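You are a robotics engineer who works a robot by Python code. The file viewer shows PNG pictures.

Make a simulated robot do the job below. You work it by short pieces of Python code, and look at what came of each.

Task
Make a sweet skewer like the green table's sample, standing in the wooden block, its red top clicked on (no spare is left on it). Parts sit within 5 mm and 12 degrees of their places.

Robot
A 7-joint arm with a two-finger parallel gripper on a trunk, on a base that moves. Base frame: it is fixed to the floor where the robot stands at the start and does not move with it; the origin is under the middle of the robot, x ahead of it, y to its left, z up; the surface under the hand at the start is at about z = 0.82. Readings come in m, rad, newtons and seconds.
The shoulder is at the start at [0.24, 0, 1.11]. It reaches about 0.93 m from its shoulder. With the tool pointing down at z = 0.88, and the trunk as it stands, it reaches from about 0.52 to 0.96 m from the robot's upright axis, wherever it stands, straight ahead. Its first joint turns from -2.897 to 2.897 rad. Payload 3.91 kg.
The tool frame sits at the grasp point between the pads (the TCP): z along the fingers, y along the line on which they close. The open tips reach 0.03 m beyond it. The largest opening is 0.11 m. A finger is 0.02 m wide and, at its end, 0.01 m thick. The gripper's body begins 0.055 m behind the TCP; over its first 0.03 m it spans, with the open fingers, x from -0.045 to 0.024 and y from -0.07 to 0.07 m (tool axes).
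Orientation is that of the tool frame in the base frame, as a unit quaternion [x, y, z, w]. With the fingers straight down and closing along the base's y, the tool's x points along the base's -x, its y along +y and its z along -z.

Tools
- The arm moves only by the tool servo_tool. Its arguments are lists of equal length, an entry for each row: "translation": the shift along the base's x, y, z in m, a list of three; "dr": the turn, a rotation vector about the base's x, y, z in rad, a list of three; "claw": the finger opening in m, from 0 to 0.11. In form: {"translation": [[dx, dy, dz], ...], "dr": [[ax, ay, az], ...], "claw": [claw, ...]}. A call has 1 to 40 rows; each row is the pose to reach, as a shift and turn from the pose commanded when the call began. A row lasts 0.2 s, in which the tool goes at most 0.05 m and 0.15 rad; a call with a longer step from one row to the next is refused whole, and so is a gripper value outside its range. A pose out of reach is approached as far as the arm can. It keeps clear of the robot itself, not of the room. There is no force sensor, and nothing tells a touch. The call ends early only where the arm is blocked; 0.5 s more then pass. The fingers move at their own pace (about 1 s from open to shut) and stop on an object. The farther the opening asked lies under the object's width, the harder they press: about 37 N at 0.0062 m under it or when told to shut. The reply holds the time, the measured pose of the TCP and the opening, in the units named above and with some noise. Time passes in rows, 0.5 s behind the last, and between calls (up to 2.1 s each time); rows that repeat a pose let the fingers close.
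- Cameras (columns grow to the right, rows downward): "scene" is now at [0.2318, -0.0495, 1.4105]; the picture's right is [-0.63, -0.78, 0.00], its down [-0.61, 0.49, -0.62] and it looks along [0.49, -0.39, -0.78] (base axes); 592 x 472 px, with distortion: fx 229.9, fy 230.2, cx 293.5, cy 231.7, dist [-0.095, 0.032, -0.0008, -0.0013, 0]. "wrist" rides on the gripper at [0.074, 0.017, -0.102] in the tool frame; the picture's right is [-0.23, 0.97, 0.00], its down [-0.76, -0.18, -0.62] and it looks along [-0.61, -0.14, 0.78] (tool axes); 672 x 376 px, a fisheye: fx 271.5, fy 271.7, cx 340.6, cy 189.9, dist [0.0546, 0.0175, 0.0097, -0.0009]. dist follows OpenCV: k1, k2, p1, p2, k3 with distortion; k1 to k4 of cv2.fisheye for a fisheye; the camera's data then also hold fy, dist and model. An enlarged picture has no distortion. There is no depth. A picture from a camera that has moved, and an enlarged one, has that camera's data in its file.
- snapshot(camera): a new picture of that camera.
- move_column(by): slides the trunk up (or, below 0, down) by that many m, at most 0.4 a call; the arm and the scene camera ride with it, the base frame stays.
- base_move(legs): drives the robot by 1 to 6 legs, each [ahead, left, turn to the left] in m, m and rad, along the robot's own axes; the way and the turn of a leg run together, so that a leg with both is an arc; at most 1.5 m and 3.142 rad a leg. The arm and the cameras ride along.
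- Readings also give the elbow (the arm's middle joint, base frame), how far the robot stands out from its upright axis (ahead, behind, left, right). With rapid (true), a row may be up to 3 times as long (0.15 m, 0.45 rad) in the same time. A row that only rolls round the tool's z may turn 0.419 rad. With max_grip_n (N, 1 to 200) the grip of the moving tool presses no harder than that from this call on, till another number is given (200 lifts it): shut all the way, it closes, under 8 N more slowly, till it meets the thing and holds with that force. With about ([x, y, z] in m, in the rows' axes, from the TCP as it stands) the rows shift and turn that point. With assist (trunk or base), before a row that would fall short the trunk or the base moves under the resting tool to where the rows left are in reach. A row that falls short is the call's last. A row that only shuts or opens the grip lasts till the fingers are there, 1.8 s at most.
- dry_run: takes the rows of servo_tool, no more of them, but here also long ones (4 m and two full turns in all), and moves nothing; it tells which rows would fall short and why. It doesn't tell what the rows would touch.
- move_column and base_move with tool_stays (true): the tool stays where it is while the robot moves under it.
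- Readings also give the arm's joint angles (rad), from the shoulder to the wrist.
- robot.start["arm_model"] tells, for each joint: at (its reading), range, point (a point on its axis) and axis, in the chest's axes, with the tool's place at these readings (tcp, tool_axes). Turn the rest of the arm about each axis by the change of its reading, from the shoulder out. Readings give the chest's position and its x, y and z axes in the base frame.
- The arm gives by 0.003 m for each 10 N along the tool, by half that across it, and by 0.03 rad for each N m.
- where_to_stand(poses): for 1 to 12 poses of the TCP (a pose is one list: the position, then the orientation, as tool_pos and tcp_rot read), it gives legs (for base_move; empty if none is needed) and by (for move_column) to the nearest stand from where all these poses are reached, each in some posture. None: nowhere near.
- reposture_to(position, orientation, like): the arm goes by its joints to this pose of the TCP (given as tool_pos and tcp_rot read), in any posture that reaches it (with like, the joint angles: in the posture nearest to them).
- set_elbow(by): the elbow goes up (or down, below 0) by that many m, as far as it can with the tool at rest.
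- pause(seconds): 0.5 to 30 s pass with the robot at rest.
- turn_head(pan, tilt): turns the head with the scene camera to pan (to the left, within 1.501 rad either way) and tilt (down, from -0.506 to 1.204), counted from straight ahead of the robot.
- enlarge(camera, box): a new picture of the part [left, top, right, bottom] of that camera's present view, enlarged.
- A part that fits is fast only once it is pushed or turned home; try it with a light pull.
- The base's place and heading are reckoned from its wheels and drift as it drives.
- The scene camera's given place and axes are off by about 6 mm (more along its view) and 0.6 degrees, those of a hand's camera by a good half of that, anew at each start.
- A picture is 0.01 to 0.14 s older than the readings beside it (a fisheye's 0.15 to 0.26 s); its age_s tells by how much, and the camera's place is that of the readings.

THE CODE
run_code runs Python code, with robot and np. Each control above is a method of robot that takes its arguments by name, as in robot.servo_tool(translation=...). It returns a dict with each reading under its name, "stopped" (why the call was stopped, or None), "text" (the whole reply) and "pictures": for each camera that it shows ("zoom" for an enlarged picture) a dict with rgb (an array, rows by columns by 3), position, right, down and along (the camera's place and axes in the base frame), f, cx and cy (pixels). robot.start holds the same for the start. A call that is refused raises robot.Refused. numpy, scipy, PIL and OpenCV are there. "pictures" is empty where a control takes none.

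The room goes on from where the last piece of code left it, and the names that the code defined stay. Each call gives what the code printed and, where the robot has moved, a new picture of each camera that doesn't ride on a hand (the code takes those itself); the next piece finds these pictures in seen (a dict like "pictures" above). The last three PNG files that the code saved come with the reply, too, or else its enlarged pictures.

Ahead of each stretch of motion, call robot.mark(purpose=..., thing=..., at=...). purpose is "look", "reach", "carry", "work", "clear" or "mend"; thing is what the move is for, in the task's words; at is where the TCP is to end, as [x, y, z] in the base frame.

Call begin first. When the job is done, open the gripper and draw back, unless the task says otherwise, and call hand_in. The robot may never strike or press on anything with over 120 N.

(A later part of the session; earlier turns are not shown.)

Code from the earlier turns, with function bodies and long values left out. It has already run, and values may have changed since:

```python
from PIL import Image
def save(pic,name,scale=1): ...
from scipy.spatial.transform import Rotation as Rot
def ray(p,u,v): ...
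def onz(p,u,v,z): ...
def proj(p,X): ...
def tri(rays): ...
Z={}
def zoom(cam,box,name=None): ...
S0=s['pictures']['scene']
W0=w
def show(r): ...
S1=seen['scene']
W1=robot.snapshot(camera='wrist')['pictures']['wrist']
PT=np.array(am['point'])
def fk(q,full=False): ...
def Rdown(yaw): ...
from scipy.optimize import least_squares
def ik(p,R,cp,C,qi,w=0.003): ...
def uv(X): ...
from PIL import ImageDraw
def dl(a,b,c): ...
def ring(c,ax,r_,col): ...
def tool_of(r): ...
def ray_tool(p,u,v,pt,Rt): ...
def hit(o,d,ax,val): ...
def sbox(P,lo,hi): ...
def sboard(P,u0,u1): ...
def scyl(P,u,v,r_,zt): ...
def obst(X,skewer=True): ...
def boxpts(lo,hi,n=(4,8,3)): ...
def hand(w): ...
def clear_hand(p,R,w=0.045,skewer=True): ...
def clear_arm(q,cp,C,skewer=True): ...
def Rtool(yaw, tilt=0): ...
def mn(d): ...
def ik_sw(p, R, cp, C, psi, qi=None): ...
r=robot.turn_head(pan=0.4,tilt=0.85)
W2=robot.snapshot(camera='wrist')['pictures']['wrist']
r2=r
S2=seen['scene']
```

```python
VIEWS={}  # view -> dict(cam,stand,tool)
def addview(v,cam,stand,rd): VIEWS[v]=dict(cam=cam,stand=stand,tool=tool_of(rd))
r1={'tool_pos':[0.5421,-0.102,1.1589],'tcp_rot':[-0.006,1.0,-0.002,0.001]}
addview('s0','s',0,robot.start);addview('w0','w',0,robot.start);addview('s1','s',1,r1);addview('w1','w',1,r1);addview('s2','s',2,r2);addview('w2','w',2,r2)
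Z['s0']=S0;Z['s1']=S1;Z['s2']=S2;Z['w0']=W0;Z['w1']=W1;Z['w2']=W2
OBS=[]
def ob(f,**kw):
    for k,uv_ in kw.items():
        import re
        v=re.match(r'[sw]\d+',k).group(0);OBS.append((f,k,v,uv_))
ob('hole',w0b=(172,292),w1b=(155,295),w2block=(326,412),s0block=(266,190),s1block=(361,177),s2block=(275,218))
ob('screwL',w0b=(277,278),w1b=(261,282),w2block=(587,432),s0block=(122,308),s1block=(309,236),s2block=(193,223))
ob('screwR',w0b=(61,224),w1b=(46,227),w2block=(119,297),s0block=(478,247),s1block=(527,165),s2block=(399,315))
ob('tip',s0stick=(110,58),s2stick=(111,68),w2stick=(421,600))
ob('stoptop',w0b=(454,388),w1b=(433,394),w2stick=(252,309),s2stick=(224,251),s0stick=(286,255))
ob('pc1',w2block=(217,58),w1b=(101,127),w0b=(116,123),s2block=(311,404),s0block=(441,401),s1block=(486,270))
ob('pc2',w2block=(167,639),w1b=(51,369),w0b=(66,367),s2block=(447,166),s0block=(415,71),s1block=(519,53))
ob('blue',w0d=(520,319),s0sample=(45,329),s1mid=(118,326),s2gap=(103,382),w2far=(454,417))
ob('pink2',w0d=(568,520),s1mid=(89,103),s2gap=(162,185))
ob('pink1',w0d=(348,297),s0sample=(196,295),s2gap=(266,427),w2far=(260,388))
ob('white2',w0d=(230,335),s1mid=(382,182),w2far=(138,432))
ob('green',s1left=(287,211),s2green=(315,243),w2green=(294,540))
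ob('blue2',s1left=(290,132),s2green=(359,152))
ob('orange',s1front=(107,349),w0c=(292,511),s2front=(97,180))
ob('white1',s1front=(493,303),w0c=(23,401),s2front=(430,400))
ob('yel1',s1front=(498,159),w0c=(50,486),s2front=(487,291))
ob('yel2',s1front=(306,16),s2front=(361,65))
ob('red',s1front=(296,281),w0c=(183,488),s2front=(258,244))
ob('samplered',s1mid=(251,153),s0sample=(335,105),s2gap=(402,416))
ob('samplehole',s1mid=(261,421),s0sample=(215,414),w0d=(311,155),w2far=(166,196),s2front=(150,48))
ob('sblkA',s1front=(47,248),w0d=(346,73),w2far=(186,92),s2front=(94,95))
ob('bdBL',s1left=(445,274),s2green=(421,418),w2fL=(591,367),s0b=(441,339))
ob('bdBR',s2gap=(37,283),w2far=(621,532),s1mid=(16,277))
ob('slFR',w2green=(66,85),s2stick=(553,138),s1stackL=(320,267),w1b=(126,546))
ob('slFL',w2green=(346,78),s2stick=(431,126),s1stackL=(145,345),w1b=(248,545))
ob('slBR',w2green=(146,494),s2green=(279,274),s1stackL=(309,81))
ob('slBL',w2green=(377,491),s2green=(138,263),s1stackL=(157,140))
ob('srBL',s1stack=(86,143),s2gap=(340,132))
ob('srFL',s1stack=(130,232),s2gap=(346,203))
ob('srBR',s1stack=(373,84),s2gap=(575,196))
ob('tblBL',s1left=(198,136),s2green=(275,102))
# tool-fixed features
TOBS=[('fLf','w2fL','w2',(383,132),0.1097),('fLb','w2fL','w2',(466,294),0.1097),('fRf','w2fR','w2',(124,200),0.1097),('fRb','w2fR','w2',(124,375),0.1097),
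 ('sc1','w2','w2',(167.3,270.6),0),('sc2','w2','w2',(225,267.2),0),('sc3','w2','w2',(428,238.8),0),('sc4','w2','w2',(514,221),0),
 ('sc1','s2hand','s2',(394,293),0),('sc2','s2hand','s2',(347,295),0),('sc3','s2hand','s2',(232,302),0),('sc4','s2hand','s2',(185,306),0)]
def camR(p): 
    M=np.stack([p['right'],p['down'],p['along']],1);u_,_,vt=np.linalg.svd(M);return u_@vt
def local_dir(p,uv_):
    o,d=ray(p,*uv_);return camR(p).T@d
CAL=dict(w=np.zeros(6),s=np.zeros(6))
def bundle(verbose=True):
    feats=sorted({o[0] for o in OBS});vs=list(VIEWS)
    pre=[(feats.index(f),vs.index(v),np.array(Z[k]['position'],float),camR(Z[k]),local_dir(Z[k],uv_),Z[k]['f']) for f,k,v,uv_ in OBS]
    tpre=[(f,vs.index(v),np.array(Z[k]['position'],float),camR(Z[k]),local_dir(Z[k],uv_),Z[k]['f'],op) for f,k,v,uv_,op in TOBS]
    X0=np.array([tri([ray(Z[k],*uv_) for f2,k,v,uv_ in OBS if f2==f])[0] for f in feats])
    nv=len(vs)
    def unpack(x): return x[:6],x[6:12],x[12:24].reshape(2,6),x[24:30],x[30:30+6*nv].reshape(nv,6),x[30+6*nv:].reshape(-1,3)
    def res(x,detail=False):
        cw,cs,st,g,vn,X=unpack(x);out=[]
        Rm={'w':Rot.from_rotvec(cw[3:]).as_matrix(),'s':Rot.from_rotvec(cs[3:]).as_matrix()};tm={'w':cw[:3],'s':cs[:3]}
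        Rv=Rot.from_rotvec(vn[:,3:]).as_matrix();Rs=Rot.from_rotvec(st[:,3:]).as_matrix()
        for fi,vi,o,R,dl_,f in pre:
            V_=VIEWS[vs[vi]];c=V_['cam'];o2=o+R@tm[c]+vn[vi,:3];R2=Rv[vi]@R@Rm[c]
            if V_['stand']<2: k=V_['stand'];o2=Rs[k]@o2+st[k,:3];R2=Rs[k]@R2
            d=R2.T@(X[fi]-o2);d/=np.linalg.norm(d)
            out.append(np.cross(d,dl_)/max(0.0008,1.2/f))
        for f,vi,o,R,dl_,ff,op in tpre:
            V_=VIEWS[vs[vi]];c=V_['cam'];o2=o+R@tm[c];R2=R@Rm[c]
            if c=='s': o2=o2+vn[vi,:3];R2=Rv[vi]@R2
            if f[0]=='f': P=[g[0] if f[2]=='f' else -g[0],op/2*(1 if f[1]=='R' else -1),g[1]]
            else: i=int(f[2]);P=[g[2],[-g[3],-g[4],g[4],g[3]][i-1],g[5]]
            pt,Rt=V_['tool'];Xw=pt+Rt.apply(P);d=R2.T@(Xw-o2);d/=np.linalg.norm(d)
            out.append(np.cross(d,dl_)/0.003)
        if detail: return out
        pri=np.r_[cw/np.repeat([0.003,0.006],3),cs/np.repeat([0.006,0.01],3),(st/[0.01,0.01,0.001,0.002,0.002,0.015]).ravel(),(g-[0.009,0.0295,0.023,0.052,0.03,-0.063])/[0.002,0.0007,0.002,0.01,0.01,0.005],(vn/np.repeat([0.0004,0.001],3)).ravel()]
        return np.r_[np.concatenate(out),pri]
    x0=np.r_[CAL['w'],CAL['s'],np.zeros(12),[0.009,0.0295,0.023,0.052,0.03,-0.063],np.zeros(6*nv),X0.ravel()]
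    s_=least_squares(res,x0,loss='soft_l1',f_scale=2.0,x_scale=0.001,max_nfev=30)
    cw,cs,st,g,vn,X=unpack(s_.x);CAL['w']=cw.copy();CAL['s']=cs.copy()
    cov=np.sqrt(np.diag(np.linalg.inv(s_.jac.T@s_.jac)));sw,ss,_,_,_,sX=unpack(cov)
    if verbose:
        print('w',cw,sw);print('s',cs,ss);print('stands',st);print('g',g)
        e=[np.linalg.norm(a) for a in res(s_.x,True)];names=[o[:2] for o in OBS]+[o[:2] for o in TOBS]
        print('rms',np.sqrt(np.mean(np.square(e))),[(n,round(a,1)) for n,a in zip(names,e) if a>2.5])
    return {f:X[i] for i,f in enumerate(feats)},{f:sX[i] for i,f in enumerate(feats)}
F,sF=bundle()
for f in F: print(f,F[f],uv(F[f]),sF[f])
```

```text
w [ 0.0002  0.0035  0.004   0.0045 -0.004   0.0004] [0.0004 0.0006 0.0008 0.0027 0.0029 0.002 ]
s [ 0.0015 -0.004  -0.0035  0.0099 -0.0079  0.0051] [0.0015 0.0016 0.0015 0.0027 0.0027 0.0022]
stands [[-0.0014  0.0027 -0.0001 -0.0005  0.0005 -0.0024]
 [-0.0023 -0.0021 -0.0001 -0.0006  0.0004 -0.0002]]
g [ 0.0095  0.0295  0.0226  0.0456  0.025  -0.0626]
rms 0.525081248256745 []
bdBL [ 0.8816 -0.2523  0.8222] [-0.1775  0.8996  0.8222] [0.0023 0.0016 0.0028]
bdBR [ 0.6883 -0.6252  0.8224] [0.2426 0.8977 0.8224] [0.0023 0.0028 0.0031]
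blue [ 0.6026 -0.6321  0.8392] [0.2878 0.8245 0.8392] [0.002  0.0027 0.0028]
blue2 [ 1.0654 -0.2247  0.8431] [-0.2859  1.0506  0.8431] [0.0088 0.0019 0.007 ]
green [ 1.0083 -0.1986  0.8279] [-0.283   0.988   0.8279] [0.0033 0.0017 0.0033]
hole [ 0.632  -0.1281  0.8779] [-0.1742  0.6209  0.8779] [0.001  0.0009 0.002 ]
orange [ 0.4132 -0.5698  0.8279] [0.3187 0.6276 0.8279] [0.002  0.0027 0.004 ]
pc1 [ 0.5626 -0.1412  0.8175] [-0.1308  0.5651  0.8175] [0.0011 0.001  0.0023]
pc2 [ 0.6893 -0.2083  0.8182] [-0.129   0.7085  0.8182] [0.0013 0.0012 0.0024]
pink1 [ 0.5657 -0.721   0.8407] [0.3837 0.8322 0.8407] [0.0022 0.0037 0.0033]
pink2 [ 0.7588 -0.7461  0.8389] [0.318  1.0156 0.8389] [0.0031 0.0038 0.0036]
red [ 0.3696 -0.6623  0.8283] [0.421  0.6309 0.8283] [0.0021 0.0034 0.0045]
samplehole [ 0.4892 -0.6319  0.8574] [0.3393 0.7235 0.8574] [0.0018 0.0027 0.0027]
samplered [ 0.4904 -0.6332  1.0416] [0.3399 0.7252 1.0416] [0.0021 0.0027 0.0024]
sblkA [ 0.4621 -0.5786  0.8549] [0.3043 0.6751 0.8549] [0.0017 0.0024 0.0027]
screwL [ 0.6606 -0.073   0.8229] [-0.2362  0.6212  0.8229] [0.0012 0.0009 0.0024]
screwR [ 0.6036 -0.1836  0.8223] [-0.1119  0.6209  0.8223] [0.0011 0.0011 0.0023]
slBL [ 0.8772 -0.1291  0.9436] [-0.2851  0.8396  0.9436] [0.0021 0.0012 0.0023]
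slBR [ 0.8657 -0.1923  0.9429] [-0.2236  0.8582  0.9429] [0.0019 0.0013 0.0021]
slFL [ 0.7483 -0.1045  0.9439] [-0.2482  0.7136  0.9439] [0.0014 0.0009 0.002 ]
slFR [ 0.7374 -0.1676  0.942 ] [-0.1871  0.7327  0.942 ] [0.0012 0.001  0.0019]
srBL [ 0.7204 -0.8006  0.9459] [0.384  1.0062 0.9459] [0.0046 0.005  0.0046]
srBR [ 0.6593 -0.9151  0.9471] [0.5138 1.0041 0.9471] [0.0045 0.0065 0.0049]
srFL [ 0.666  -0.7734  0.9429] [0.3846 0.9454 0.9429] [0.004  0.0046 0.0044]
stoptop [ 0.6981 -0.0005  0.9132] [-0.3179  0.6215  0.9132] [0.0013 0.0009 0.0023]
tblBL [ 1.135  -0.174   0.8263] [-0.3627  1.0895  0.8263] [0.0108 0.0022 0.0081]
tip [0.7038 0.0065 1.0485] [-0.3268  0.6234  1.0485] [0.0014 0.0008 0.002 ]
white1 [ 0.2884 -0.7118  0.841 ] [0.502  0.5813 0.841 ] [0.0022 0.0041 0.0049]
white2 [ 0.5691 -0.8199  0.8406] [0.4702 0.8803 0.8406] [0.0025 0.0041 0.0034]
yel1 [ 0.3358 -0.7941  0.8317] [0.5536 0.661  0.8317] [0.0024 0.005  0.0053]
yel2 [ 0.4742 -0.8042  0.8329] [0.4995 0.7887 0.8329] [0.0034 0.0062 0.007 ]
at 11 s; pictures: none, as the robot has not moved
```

```python
from scipy.spatial.transform import Slerp
from scipy.ndimage import gaussian_filter1d
CMD=dict(p=np.array(r['tool_pos']),R=Rot.from_quat(r['tcp_rot']),w=0.11)
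LAST=dict(r=r)
def plan(keys,vmax=0.22,wmax=0.65,acc=0.5,rnd=0.03):
    """keys: list of (pos,Rot,claw[,speed]); rounded path with a smooth speed profile"""
    P=[CMD['p']]+[np.array(k[0],float) for k in keys];Rs=[CMD['R']]+[k[1] for k in keys];Ws=[CMD['w']]+[k[2] for k in keys]
    sp=[k[3] if len(k)>3 else vmax for k in keys]
    rv=[(R*CMD['R'].inv()).as_rotvec() for R in Rs];K=vmax/wmax
    Y=np.array([np.r_[p,K*v,w_] for p,v,w_ in zip(P,rv,Ws)])
    seg=np.array([max(np.linalg.norm(d[:3]),np.linalg.norm(d[3:6]),1e-4) for d in np.diff(Y,axis=0)]);S=np.r_[0,np.cumsum(seg)]
    n=max(int(S[-1]/0.0005),20);ss=np.linspace(0,S[-1],n);ds=ss[1]
    D=np.stack([np.interp(ss,S,Y[:,i]) for i in range(7)],1);vl=np.array(sp)[np.clip(np.searchsorted(S,ss)-1,0,len(sp)-1)]
    for i in range(1,len(S)-1):
        h=min(rnd,seg[i-1]*0.5,seg[i]*0.5);m=np.abs(ss-S[i])<h;t=((ss[m]-S[i]+h)/(2*h))[:,None]
        a=Y[i]+(Y[i-1]-Y[i])*h/seg[i-1];b=Y[i]+(Y[i+1]-Y[i])*h/seg[i];D[m]=(1-t)**2*a+2*t*(1-t)*Y[i]+t**2*b
    dl_=np.maximum(np.maximum(np.linalg.norm(np.diff(D[:,:3],axis=0),axis=1),np.linalg.norm(np.diff(D[:,3:6],axis=0),axis=1)),1e-7)
    v=vl.copy();v[0]=v[-1]=0.0
    for i in range(1,n): v[i]=min(v[i],np.sqrt(v[i-1]**2+2*acc*dl_[i-1]))
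    for i in range(n-2,-1,-1): v[i]=min(v[i],np.sqrt(v[i+1]**2+2*acc*dl_[i]))
    T=np.r_[0,np.cumsum(2*dl_/(v[1:]+v[:-1]))];N=max(int(np.ceil(T[-1]/0.2)),1);tt=np.linspace(0,T[-1],N+1)[1:]
    rows=np.stack([np.interp(tt,T,D[:,i]) for i in range(7)],1);rows[:,3:6]/=K
    return rows
def rows_args(rows): return dict(translation=(rows[:,:3]-CMD['p']).tolist(),dr=rows[:,3:6].tolist(),claw=np.clip(rows[:,6],0,0.11).tolist())
def run(rows,**kw):
    r=robot.servo_tool(**rows_args(rows),**kw)
    CMD['p']=rows[-1,:3].copy();CMD['R']=Rot.from_rotvec(rows[-1,3:6])*CMD['R'];CMD['w']=float(rows[-1,6]);LAST['r']=r
    status(r);return r
def swivel(r):
    _,_,pts,_=fk(np.array(r['joint angles']),True);Sh=PT[1];n=pts[5]-Sh;n/=np.linalg.norm(n);e1=np.cross([0,0,1],n);e1/=np.linalg.norm(e1);e2=np.cross(n,e1);E=pts[3]-Sh
    return float(np.arctan2(E@e2,E@e1))
def status(r):
    p,R=tool_of(r)
    print('t',r['clock'],'stop',r['stopped'],'pos',p,'err mm',((p-CMD['p'])*1e3).round(1),'rot err',(R*CMD['R'].inv()).as_rotvec().round(4),'open',r['opening'])
    print('   q',r['joint angles'],'psi %.2f'%swivel(r),'chest',r['chest position'],'base',r['robot x, y, heading'])
    if r['stopped']: print(r['text'])
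def go(keys,grip=None,**kw):
    return run(plan(keys,**kw),**({'max_grip_n':grip} if grip else {}))
def claw(w_,grip=None,n=1):
    return run(np.array([np.r_[CMD['p'],0,0,0,w_]]*n),**({'max_grip_n':grip} if grip else {}))
def align(R,axis_dir):
    z=R.apply([0,0,1]);a=np.array(axis_dir)/np.linalg.norm(axis_dir);c=np.cross(z,a)
    return Rot.from_rotvec(c/np.linalg.norm(c)*np.arcsin(np.linalg.norm(c)))*R
ax=F['tip']-F['stoptop'];ax/=np.linalg.norm(ax);print(ax)
Rg=align(Rdown(0.2),-ax);pg=F['tip']-ax*0.015
rows=plan([(pg+ax*0.065,Rg,0.04),(pg,Rg,0.03,0.10)]);print(rows)
print(robot.dry_run(**rows_args(rows))['text'])
robot.mark(purpose='reach',thing='stick',at=pg.tolist())
r=run(rows)
Z['w3']=robot.snapshot(camera='wrist')['pictures']['wrist'];addview('w3','w',2,r);addview('s3','s',2,r)
save(Z['w3'],'w3.png',2)
z=zoom('wrist',[270,20,440,260],'w3stick');save(z,'a.png')
z=zoom('scene',[140,195,240,305],'s3stick');save(z,'b.png')
```

```text
[0.0422 0.0515 0.9978]
[[ 0.647  -0.0539  1.154  -0.0034  0.0039  0.0147  0.1045]
 [ 0.6621 -0.0377  1.1397 -0.0138  0.0156  0.0587  0.0879]
 [ 0.6852 -0.0131  1.118  -0.0295  0.0333  0.1255  0.0627]
 [ 0.7003  0.0031  1.0976 -0.04    0.0452  0.1702  0.045 ]
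 [ 0.7045  0.0074  1.0797 -0.0432  0.0488  0.1838  0.0378]
 [ 0.7044  0.0072  1.061  -0.0437  0.0493  0.1858  0.0342]
 [ 0.7036  0.0062  1.0423 -0.0437  0.0493  0.1858  0.0314]
 [ 0.7032  0.0058  1.0335 -0.0437  0.0493  0.1858  0.03  ]]
every row is in reach
t 12.8 stop None pos [0.7045 0.0072 1.0321] err mm [ 1.3  1.4 -1.4] rot err [ 0.0009  0.0008 -0.0037] open 0.0297
   q [-1.979, 1.696, 1.484, 1.78, 1.368, 1.658, 2.672] psi 0.04 chest [0.2143, -0.2317, 1.1622] base [0.089, -0.1701, -0.457]
at 13 s; pictures: scene, w3.png, a.png, b.png
```

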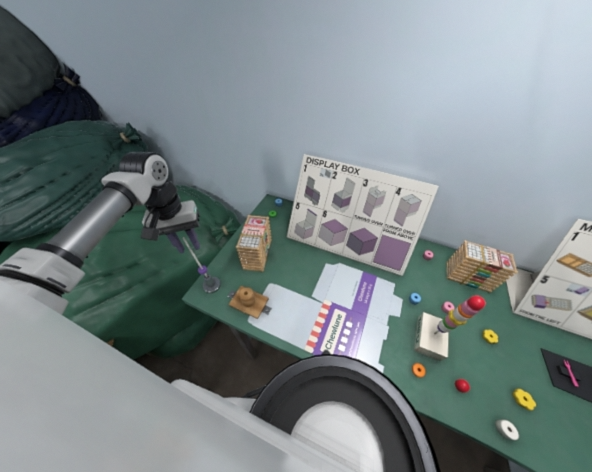

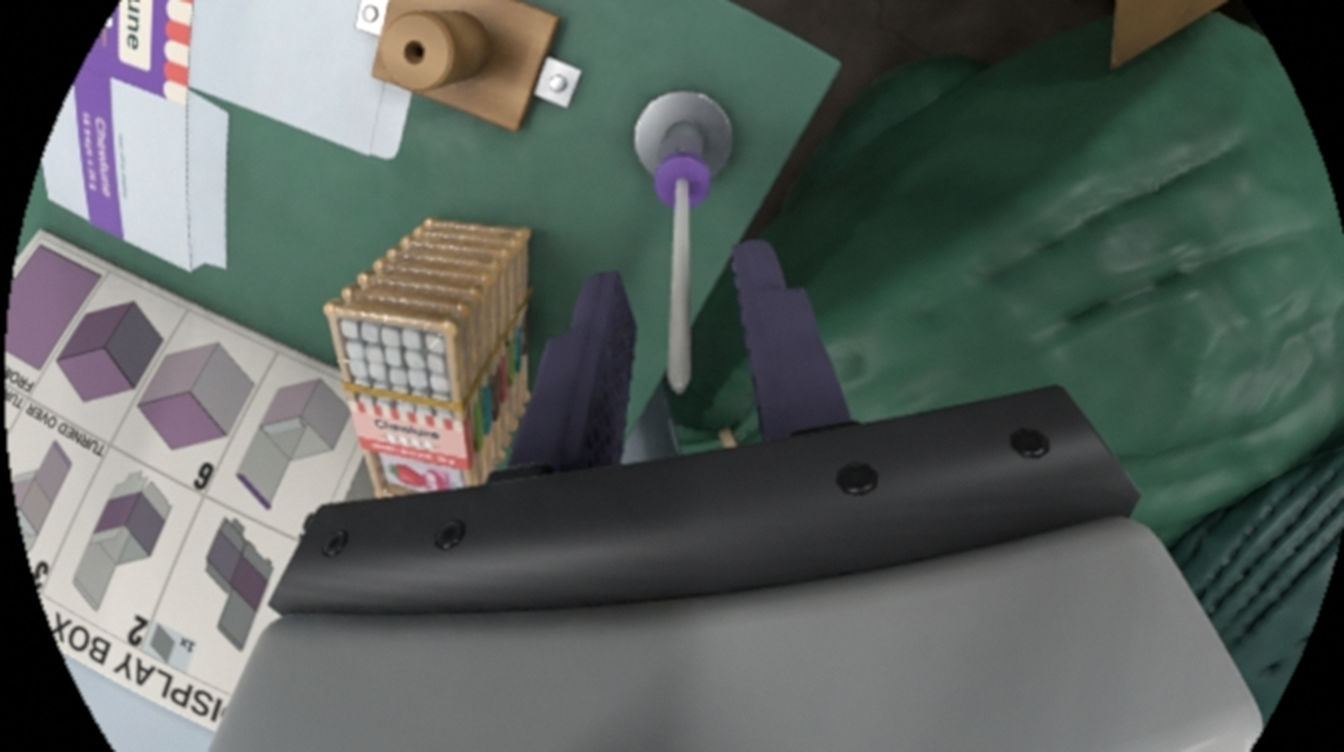

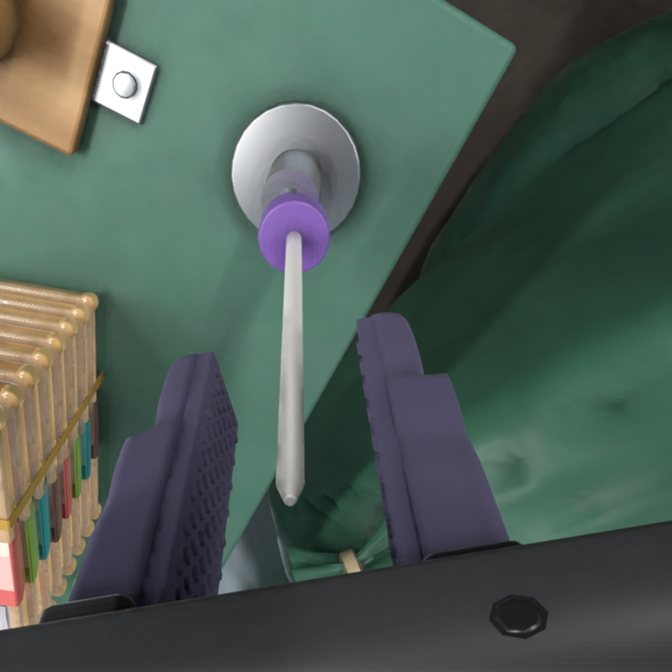

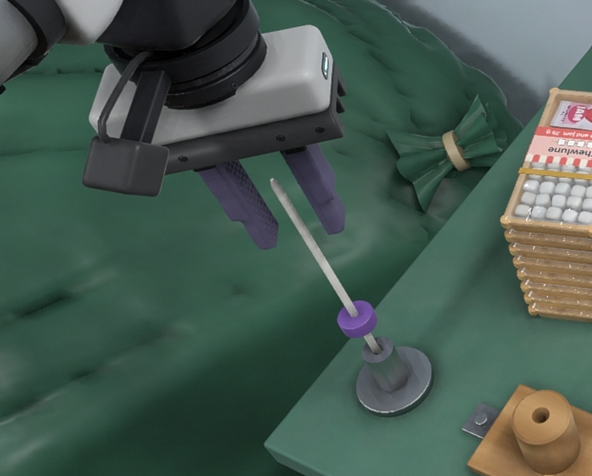

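```python
z=zoom('wrist',[170,0,300,90],'w3block');save(z,'a.png')
ob('tip',w3stick=(290,499),s3stick=(273,181))
ob('stoptop',w3stick=(294,237),s3stick=(354,312))
ob('screwL',w3stick=(124,84),s3stick=(481,419))
ob('hole',s3stick=(540,414))
ob('slFL',s3stick=(507,220))
TOBS+= [('fLf','w3stick','w3',(213,353),0.0297),('fRf','w3stick','w3',(358,320),0.0297),('sc1','s3stick','s3',(320,130),0),('sc2','s3stick','s3',(282,138),0),('sc3','s3stick','s3',(183,158),0)]
F,sF=bundle()
pt,Rt=tool_of(r)
for f in('tip','stoptop','hole','screwL'): print(f,F[f],sF[f],'tool',Rt.inv().apply(F[f]-pt))
def cal(p,cam):
    q=dict(p);R=camR(p);c=CAL[cam];q['position']=np.array(p['position'])+R@c[:3];R2=R@Rot.from_rotvec(c[3:]).as_matrix()
    q['right'],q['down'],q['along']=R2.T;return q
zz=cal(Z['w3stick'],'w');dep=(F['tip']-zz['position'])@zz['along'];print('dia',27/zz['f']*dep*1.05, 'stop dia',71/zz['f']*((F['stoptop']-zz['position'])@zz['along']))
```

```text
w [ 0.0004  0.0031  0.0042  0.004  -0.0042  0.0011] [0.0004 0.0006 0.0008 0.0022 0.0025 0.0019]
s [ 0.0018 -0.0032 -0.0035  0.0105 -0.0081  0.0058] [0.0014 0.0014 0.0015 0.0022 0.0025 0.0021]
stands [[-0.0013  0.003  -0.0001 -0.0003  0.0006 -0.0024]
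 [-0.0023 -0.0018 -0.0002 -0.0004  0.0005 -0.0004]]
g [ 0.0093  0.0295  0.0222  0.046   0.0253 -0.0618]
rms 0.6818847886220406 [(('fLf', 'w3stick'), np.float64(4.3))]
tip [0.704  0.0066 1.0481] [0.001  0.0004 0.0015] tool [ 0.0015 -0.0011 -0.0159]
stoptop [ 0.6989 -0.      0.9119] [0.0009 0.0006 0.0018] tool [ 0.0006 -0.001   0.1206]
hole [ 0.6323 -0.1279  0.8772] [0.0008 0.0007 0.0018] tool [ 0.0888 -0.1118  0.1645]
screwL [ 0.6611 -0.0728  0.8217] [0.0009 0.0007 0.0019] tool [ 0.047  -0.0612  0.2159]
dia 0.004703429186279994 stop dia 0.02317046030712631
at 13 s; pictures: a.png
```

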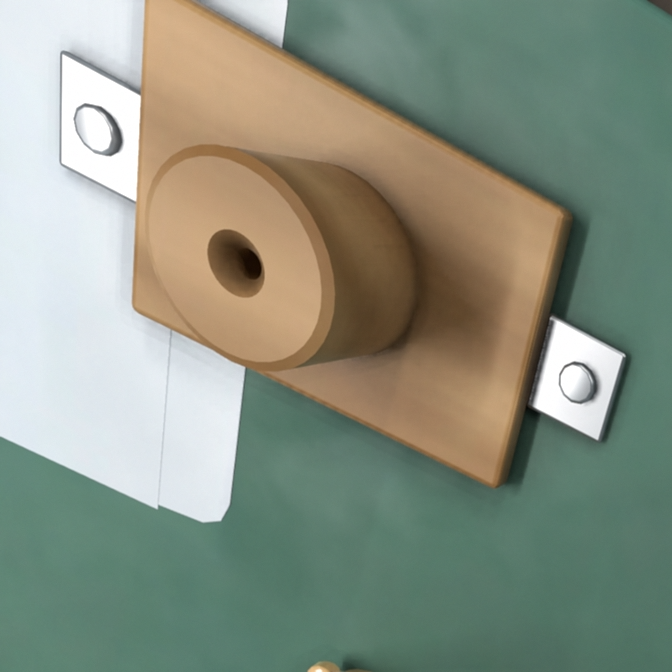

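```python
ob('hole',w3block=(236,263));ob('screwL',w3block=(576,383));ob('screwR',w3block=(95,129));ob('pc2',w3block=(158,509))
F,sF=bundle(False);print(F['hole'])
robot.mark(purpose='reach',thing='stick',at=pg.tolist())
r=claw(0.0,grip=25)
ph=np.r_[F['hole'][:2],1.106]
robot.mark(purpose='carry',thing='stick to the wooden block',at=ph.tolist())
p=CMD['p'].copy()
r=go([(p+ax*0.082,CMD['R'],0,0.10),(ph,Rdown(0.1),0)],rnd=0.02,vmax=0.16)
Z['w4']=robot.snapshot(camera='wrist')['pictures']['wrist'];addview('w4','w',2,r);addview('s4','s',2,r);r4=r
save(Z['w4'],'w4.png',2)
z=zoom('wrist',[290,10,400,130],'w4stick');save(z,'a.png')
z=zoom('scene',[195,235,295,315],'s4stick');save(z,'b.png')
```

```text
[ 0.6328 -0.1281  0.8761]
t 15.4 stop None pos [0.7027 0.0072 1.0333] err mm [-0.5  1.4 -0.2] rot err [ 0.0031 -0.001  -0.0037] open 0.0037
   q [-1.983, 1.698, 1.482, 1.782, 1.368, 1.658, 2.672] psi 0.04 chest [0.2142, -0.2317, 1.1622] base [0.089, -0.1701, -0.457]
t 18.0 stop None pos [ 0.6318 -0.1277  1.1071] err mm [-1.   0.4  1.1] rot err [-0.0002  0.004  -0.004 ] open 0.0041
   q [-2.04, 1.822, 1.251, 2.196, 1.176, 1.674, 2.368] psi 0.09 chest [0.2148, -0.2322, 1.1622] base [0.089, -0.1701, -0.457]
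at 18 s; pictures: scene, w4.png, a.png, b.png
```

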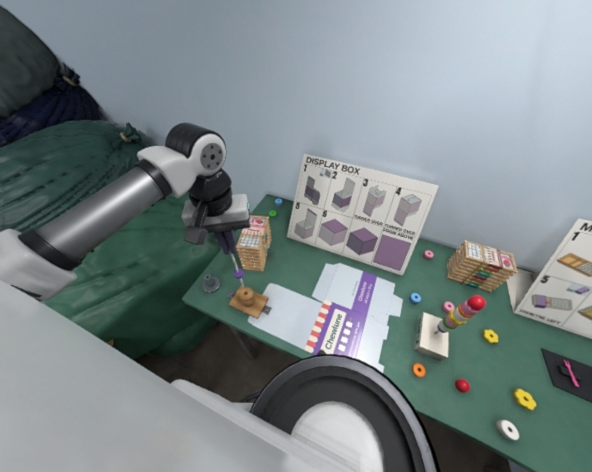

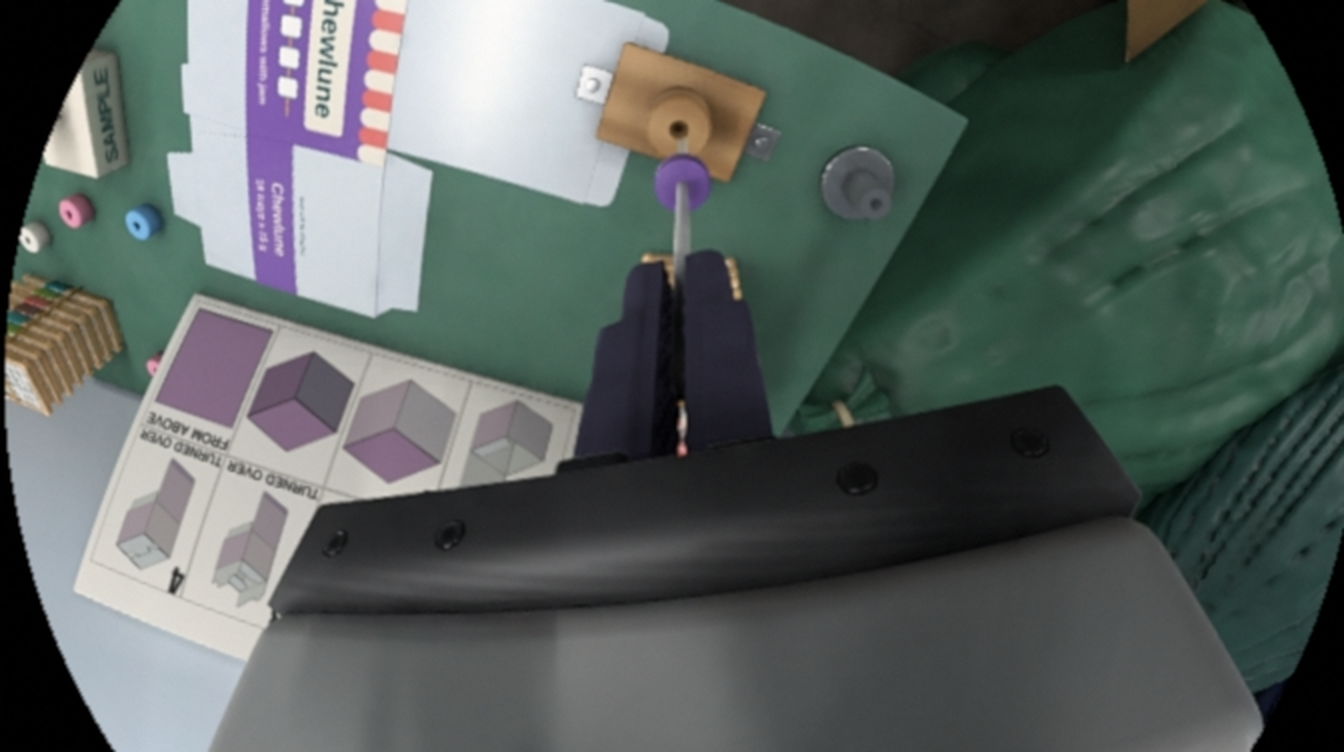

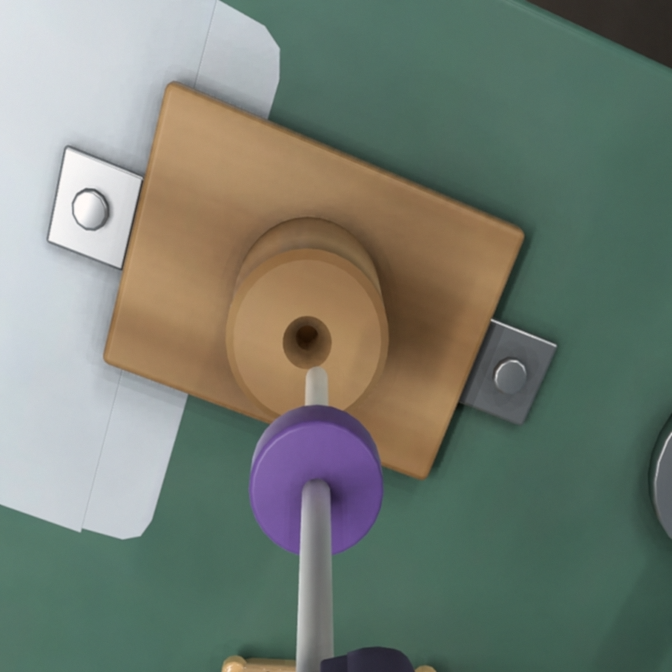

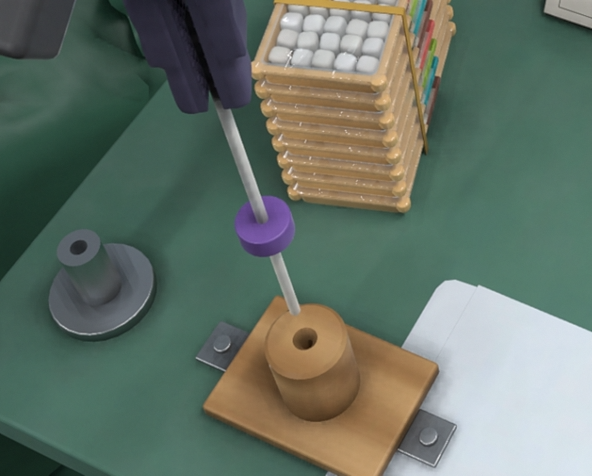

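```python
def crop(k,u,v,h=40,sc=8,marks=()):
    im=Image.fromarray(Z[k]['rgb']).crop((u-h,v-h,u+h,v+h)).resize((2*h*sc,2*h*sc),Image.BICUBIC);d=ImageDraw.Draw(im)
    for t in range(-h,h):
        if (u+t)%10==0: d.line([((t+h+.5)*sc,0),((t+h+.5)*sc,8)],fill='yellow');d.text(((t+h+.5)*sc+2,8),str(u+t),fill='yellow')
        if (v+t)%10==0: d.line([(0,(t+h+.5)*sc),(8,(t+h+.5)*sc)],fill='yellow');d.text((10,(t+h+.5)*sc-5),str(v+t),fill='yellow')
    for a,b in marks:
        x,y=(a-u+h+.5)*sc,(b-v+h+.5)*sc;d.line([(x-6,y),(x+6,y)],fill='red');d.line([(x,y-6),(x,y+6)],fill='red')
    return im
def side(ims,name):
    o=Image.new('RGB',(sum(i.width for i in ims),max(i.height for i in ims)));x=0
    for i in ims: o.paste(i,(x,0));x+=i.width
    o.save(name)
side([crop('w4stick',312,355,marks=[(316,376),(307,342)]),crop('s4stick',300,325,marks=[(294,309),(305,339)])],'a.png')
ob('hole',w4stick=(307,342),s4stick=(305,339));ob('screwL',w4stick=(510,376),s4stick=(222,343));ob('screwR',w4stick=(89,209),s4stick=(429,437));ob('pc2',w4stick=(81,530),s4stick=(478,286))
ob('low4',w4stick=(316,376),s4stick=(294,309));ob('stop4',w4stick=(316,493),s4stick=(262,218))
F,sF=bundle()
pt,Rt=tool_of(r)
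for f in('low4','stop4','hole'): print(f,F[f],sF[f],'tool',Rt.inv().apply(F[f]-pt))
```

```text
w [ 0.0004  0.0032  0.0043  0.0047 -0.004   0.0005] [0.0004 0.0006 0.0008 0.0022 0.0024 0.0018]
s [ 0.0024 -0.0034 -0.0048  0.0106 -0.007   0.0045] [0.0014 0.0014 0.0014 0.0022 0.0024 0.002 ]
stands [[-0.0013  0.0023 -0.0001 -0.0004  0.0004 -0.0023]
 [-0.0021 -0.0032 -0.0002 -0.0006  0.0002 -0.0003]]
g [ 0.0093  0.0295  0.0219  0.0463  0.0254 -0.0615]
rms 0.6684551975183454 [(('fLf', 'w3stick'), np.float64(4.2))]
low4 [ 0.6354 -0.1273  0.9004] [0.0009 0.0006 0.0026] tool [-0.0044  0.0001  0.2067]
stop4 [ 0.636  -0.1273  0.9807] [0.0009 0.0005 0.0023] tool [-0.0047 -0.0001  0.1264]
hole [ 0.633  -0.1289  0.875 ] [0.0007 0.0006 0.0015] tool [-0.002  -0.0014  0.2321]
at 18 s; pictures: a.png
```

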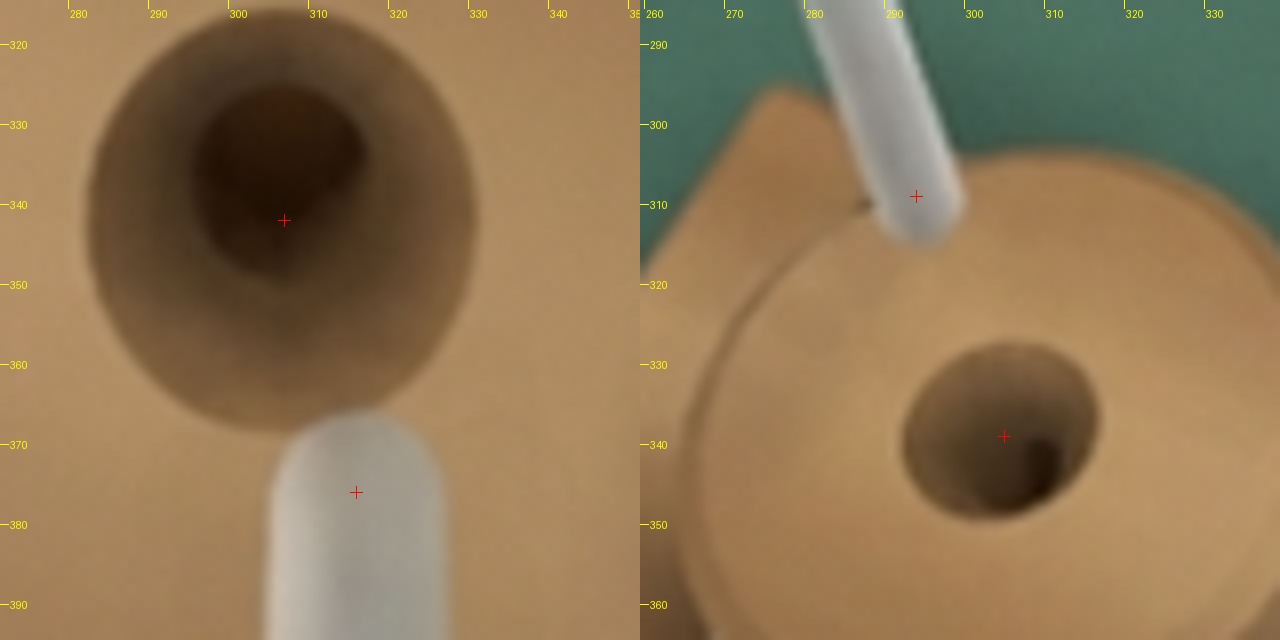

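```python
zz=cal(Z['w4stick'],'w')
low_t=hit(*ray_tool(zz,316,376,pt,Rt),2,0.202);stop_t=hit(*ray_tool(zz,316,493,pt,Rt),2,0.1225);print(low_t,stop_t)
hole=onz(zz,307,342,0.876);print(hole)
low=pt+Rt.apply(low_t);d=hole-low;print(d)
robot.mark(purpose='carry',thing='stick into the wooden block',at=(pt+d).tolist())
p=CMD['p'].copy()
r=go([(p+[d[0],d[1],-0.015],CMD['R'],0,0.06),(p+d+[0,0,-0.001],CMD['R'],0,0.04)])
addview('w5','w',2,r);addview('s5','s',2,r)
z=zoom('wrist',[310,40,375,105],'w5stick');save(z,'a.png')
z=zoom('scene',[215,260,275,315],'s5stick');save(z,'b.png')
```

```text
[-0.0035 -0.0007  0.202 ] [-0.0036 -0.0008  0.1225]
[ 0.6333 -0.1302  0.876 ]
[-0.0012 -0.0021 -0.0291]
t 19.3 stop None pos [ 0.6327 -0.1286  1.0766] err mm [1.1 1.6 0.7] rot err [ 0.0056  0.0083 -0.002 ] open 0.0041
   q [-2.037, 1.805, 1.325, 2.231, 1.236, 1.625, 2.353] psi 0.11 chest [0.2137, -0.2312, 1.1611] base [0.089, -0.1701, -0.457]
at 19 s; pictures: scene, a.png, b.png
```

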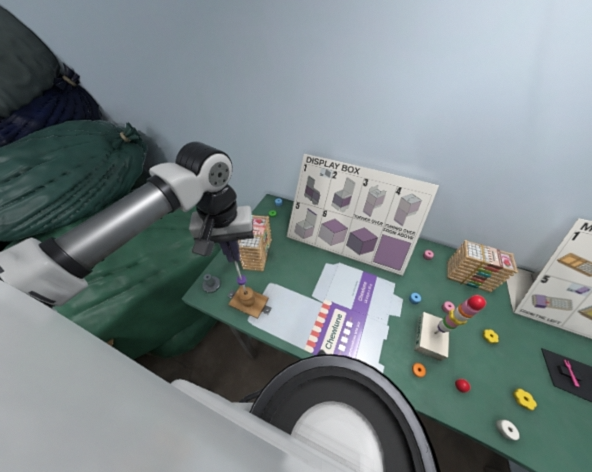

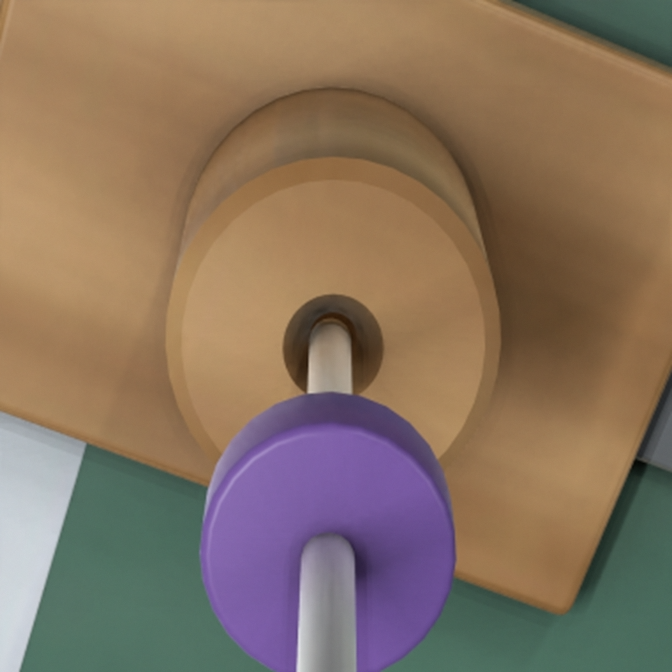

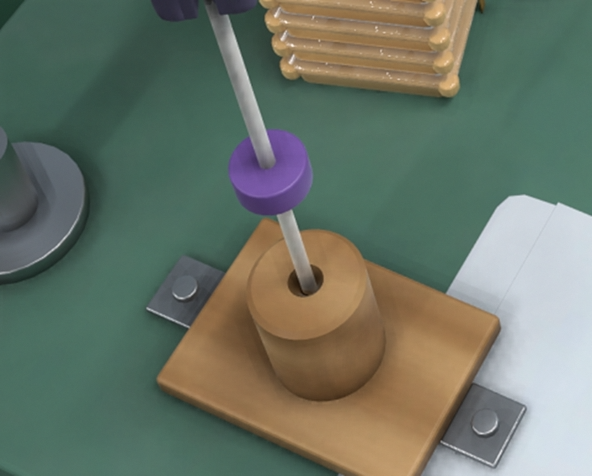

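```python
r5=r
p=CMD['p'].copy()
robot.mark(purpose='work',thing='press the stick into the wooden block',at=(p+[0,0,-0.036]).tolist())
r=go([(p+[0,0,-0.036],CMD['R'],0,0.035)])
addview('w6','w',2,r);addview('s6','s',2,r)
z=zoom('wrist',[290,30,400,160],'w6stick');save(z,'a.png')
z=zoom('scene',[200,235,290,315],'s6stick');save(z,'b.png')
pt,Rt=tool_of(r)
```

```text
t 20.7 stop None pos [ 0.6328 -0.1291  1.0409] err mm [1.2 1.1 1. ] rot err [ 0.0043 -0.0058 -0.002 ] open 0.0041
   q [-2.044, 1.761, 1.401, 2.272, 1.323, 1.574, 2.339] psi 0.10 chest [0.2138, -0.2311, 1.1611] base [0.089, -0.1701, -0.457]
at 21 s; pictures: scene, a.png, b.png
```

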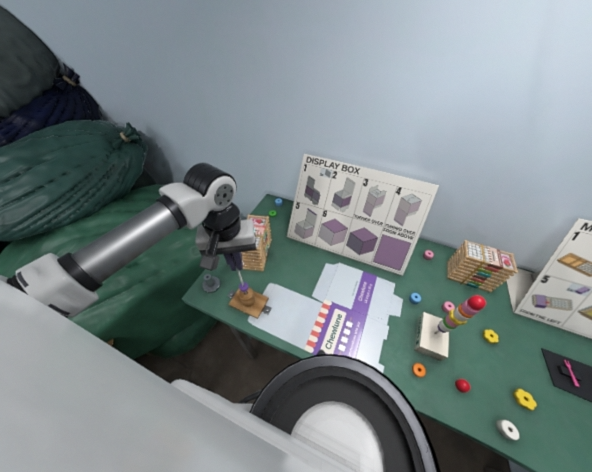

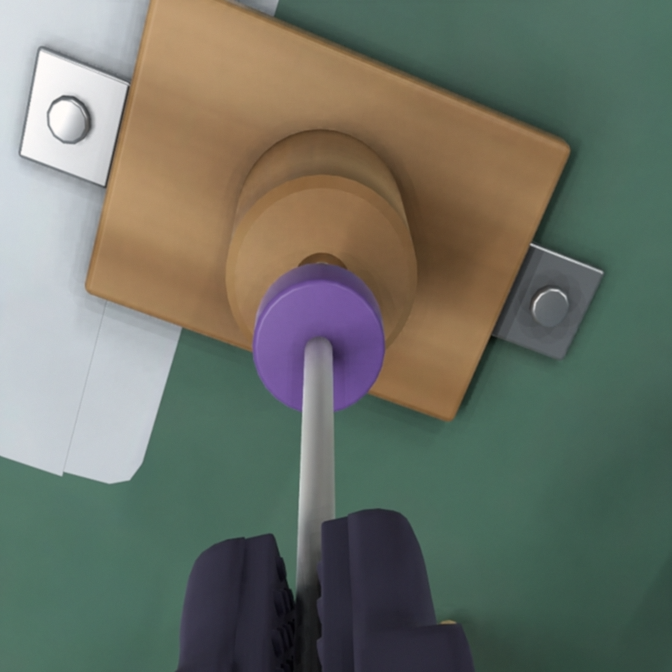

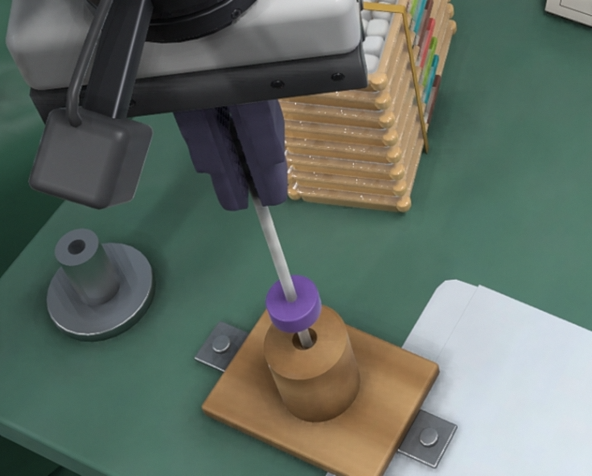

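```python
print(hit(*ray_tool(cal(Z['w6stick'],'w'),318,352,pt,Rt),2,0.1225))
ob('screwL',w6stick=(549,307));ob('screwR',w6stick=(68,120));ob('pc2',w6stick=(62,474))
p=CMD['p'].copy()
robot.mark(purpose='work',thing='press the stick home in the wooden block',at=(p+[0,0,-0.013]).tolist())
r=go([(p+[0,0,-0.013],CMD['R'],0,0.02)])
addview('w7','w',2,r);addview('s7','s',2,r)
z=zoom('wrist',[290,30,400,160],'w7stick');save(z,'a.png')
z=zoom('scene',[200,235,290,315],'s7stick');save(z,'b.png')
pt,Rt=tool_of(r)
```

```text
[ 0.0009 -0.0008  0.1225]
t 21.8 stop None pos [ 0.6317 -0.1297  1.0334] err mm [0.1 0.5 6.5] rot err [ 0.0043 -0.0058 -0.002 ] open 0.0044
   q [-2.039, 1.752, 1.419, 2.272, 1.342, 1.567, 2.337] psi 0.10 chest [0.2136, -0.2309, 1.1624] base [0.089, -0.1701, -0.457]
at 22 s; pictures: scene, a.png, b.png
```

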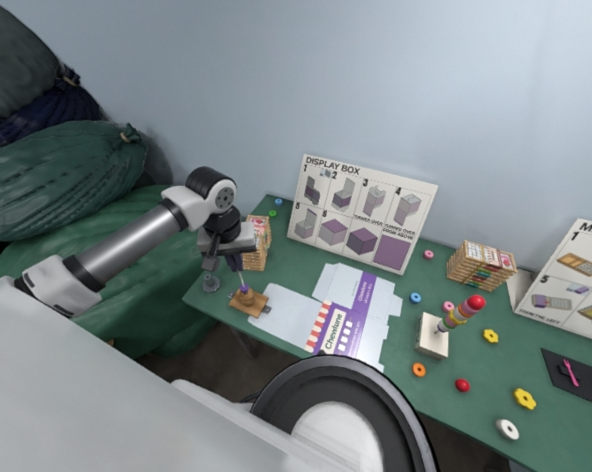

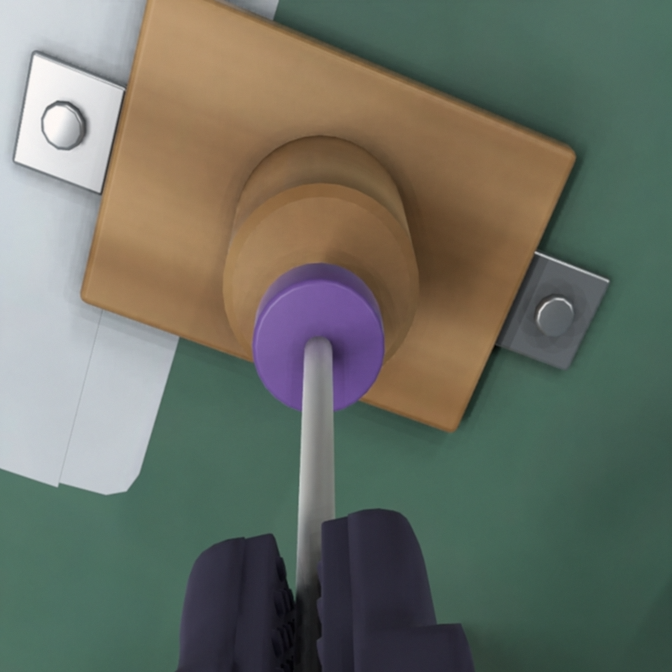

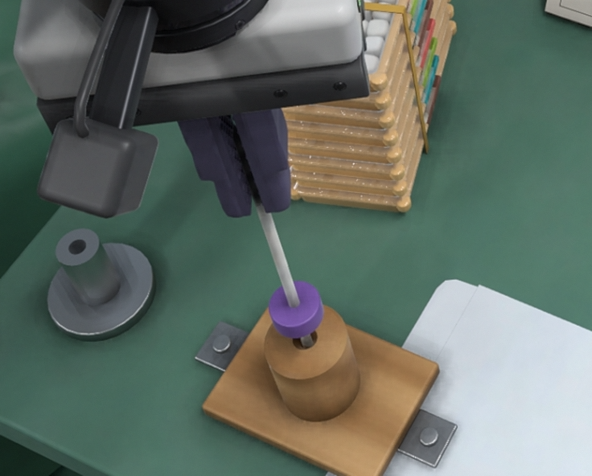

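```python
ob('screwL',w7stick=(555,316));ob('screwR',w7stick=(63,125));ob('pc2',w7stick=(58,485))
F,sF=bundle(False)
def overlay(k,cam,circles,box=None,sc=4,col='cyan'):
    zz=cal(Z[k],cam);im=Image.fromarray(Z[k]['rgb']);box=box or (0,0,im.width,im.height)
    im=im.crop(box).resize(((box[2]-box[0])*sc,(box[3]-box[1])*sc),Image.BICUBIC);d=ImageDraw.Draw(im);t=np.linspace(0,2*np.pi,60)
    for c,r_ in circles:
        P=(proj(zz,np.array(c)+r_*np.stack([np.cos(t),np.sin(t),0*t],1))+0.5-box[:2])*sc;d.line([tuple(x) for x in P],fill=col,width=1)
    return im
sh=F['samplehole'];h=F['hole'];print(sh,h)
a=overlay('s0sample','s',[(sh,0.0023),(sh+[0,0,0.025],0.0115),(sh+[0,0,0.035],0.0115)],(190,310,290,440),5)
b=overlay('s7stick','s',[(h,0.005),(h+[0,0,0.025],0.0115),(h+[0,0,0.035],0.0115)],(250,250,350,380),5)
c=overlay('s1sample','s',[(sh,0.0023),(sh+[0,0,0.025],0.0115),(sh+[0,0,0.035],0.0115)],(245,330,345,460),5)
side([a,c,b],'a.png')
```

```text
[ 0.49   -0.6349  0.8546] [ 0.6333 -0.1284  0.8754]
at 22 s; pictures: a.png
```

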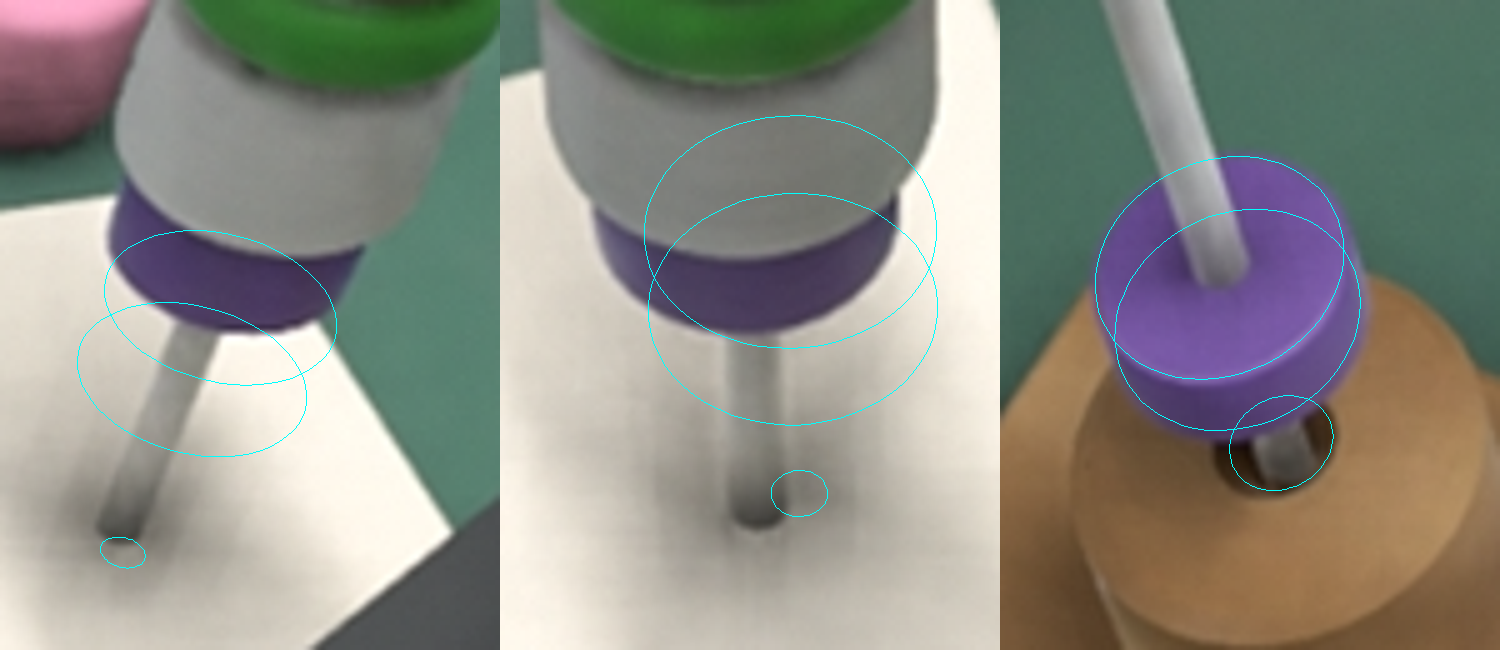

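```python
r7=r
p=CMD['p'].copy()
robot.mark(purpose='work',thing='check the stick in the block with a light pull',at=(p+[0,0,0.0095]).tolist())
r=go([(p+[0,0,0.0095],CMD['R'],0,0.03)])
z=zoom('scene',[200,235,290,315],'s8stick')
side([crop('s7stick',300,320),crop('s8stick',300,320)],'a.png')
```

```text
t 22.6 stop None pos [ 0.6327 -0.1278  1.0372] err mm [1.1 2.4 0.8] rot err [ 0.0003 -0.006  -0.002 ] open 0.0043
   q [-2.046, 1.754, 1.408, 2.271, 1.332, 1.571, 2.342] psi 0.10 chest [0.213, -0.2307, 1.1614] base [0.089, -0.1701, -0.457]
at 23 s; pictures: scene, a.png
```

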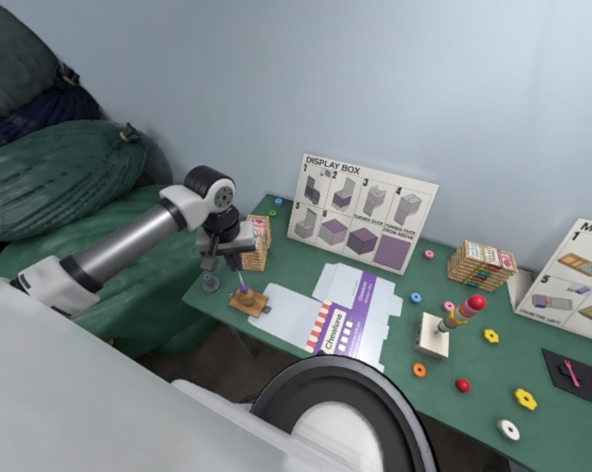

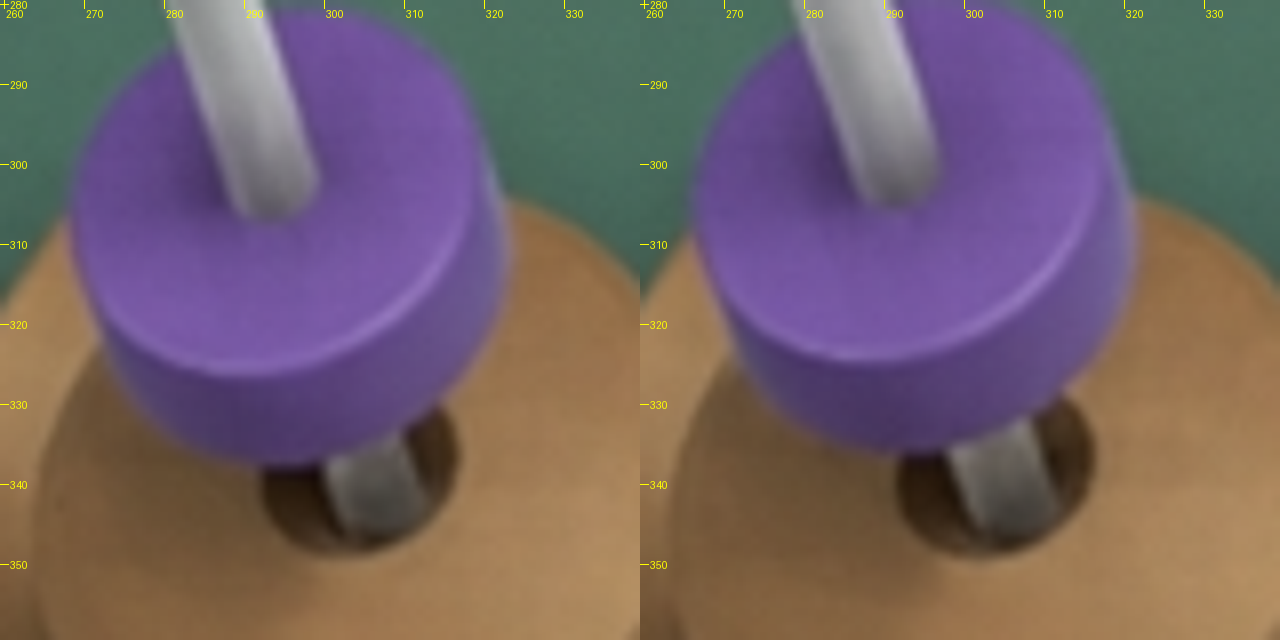

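```python
p=CMD['p'].copy()
robot.mark(purpose='work',thing='press the stick home in the wooden block',at=(p+[0,0,-0.004]).tolist())
r=go([(p+[0,0,-0.015],CMD['R'],0,0.025)],grip=40)
z=zoom('scene',[200,235,290,315],'s9stick')
z=zoom('wrist',[290,30,400,160],'w9stick')
side([crop('s7stick',300,320),crop('s9stick',300,320)],'a.png')
side([crop('w7stick',320,340,80,4),crop('w9stick',320,340,80,4)],'b.png')
```

```text
t 23.8 stop None pos [ 0.6314 -0.1289  1.0323] err mm [-0.2  1.3 10.9] rot err [ 0.0044 -0.0078 -0.002 ] open 0.0043
   q [-2.04, 1.747, 1.426, 2.276, 1.351, 1.564, 2.337] psi 0.10 chest [0.2144, -0.2319, 1.1619] base [0.089, -0.1701, -0.457]
at 24 s; pictures: scene, a.png, b.png
```

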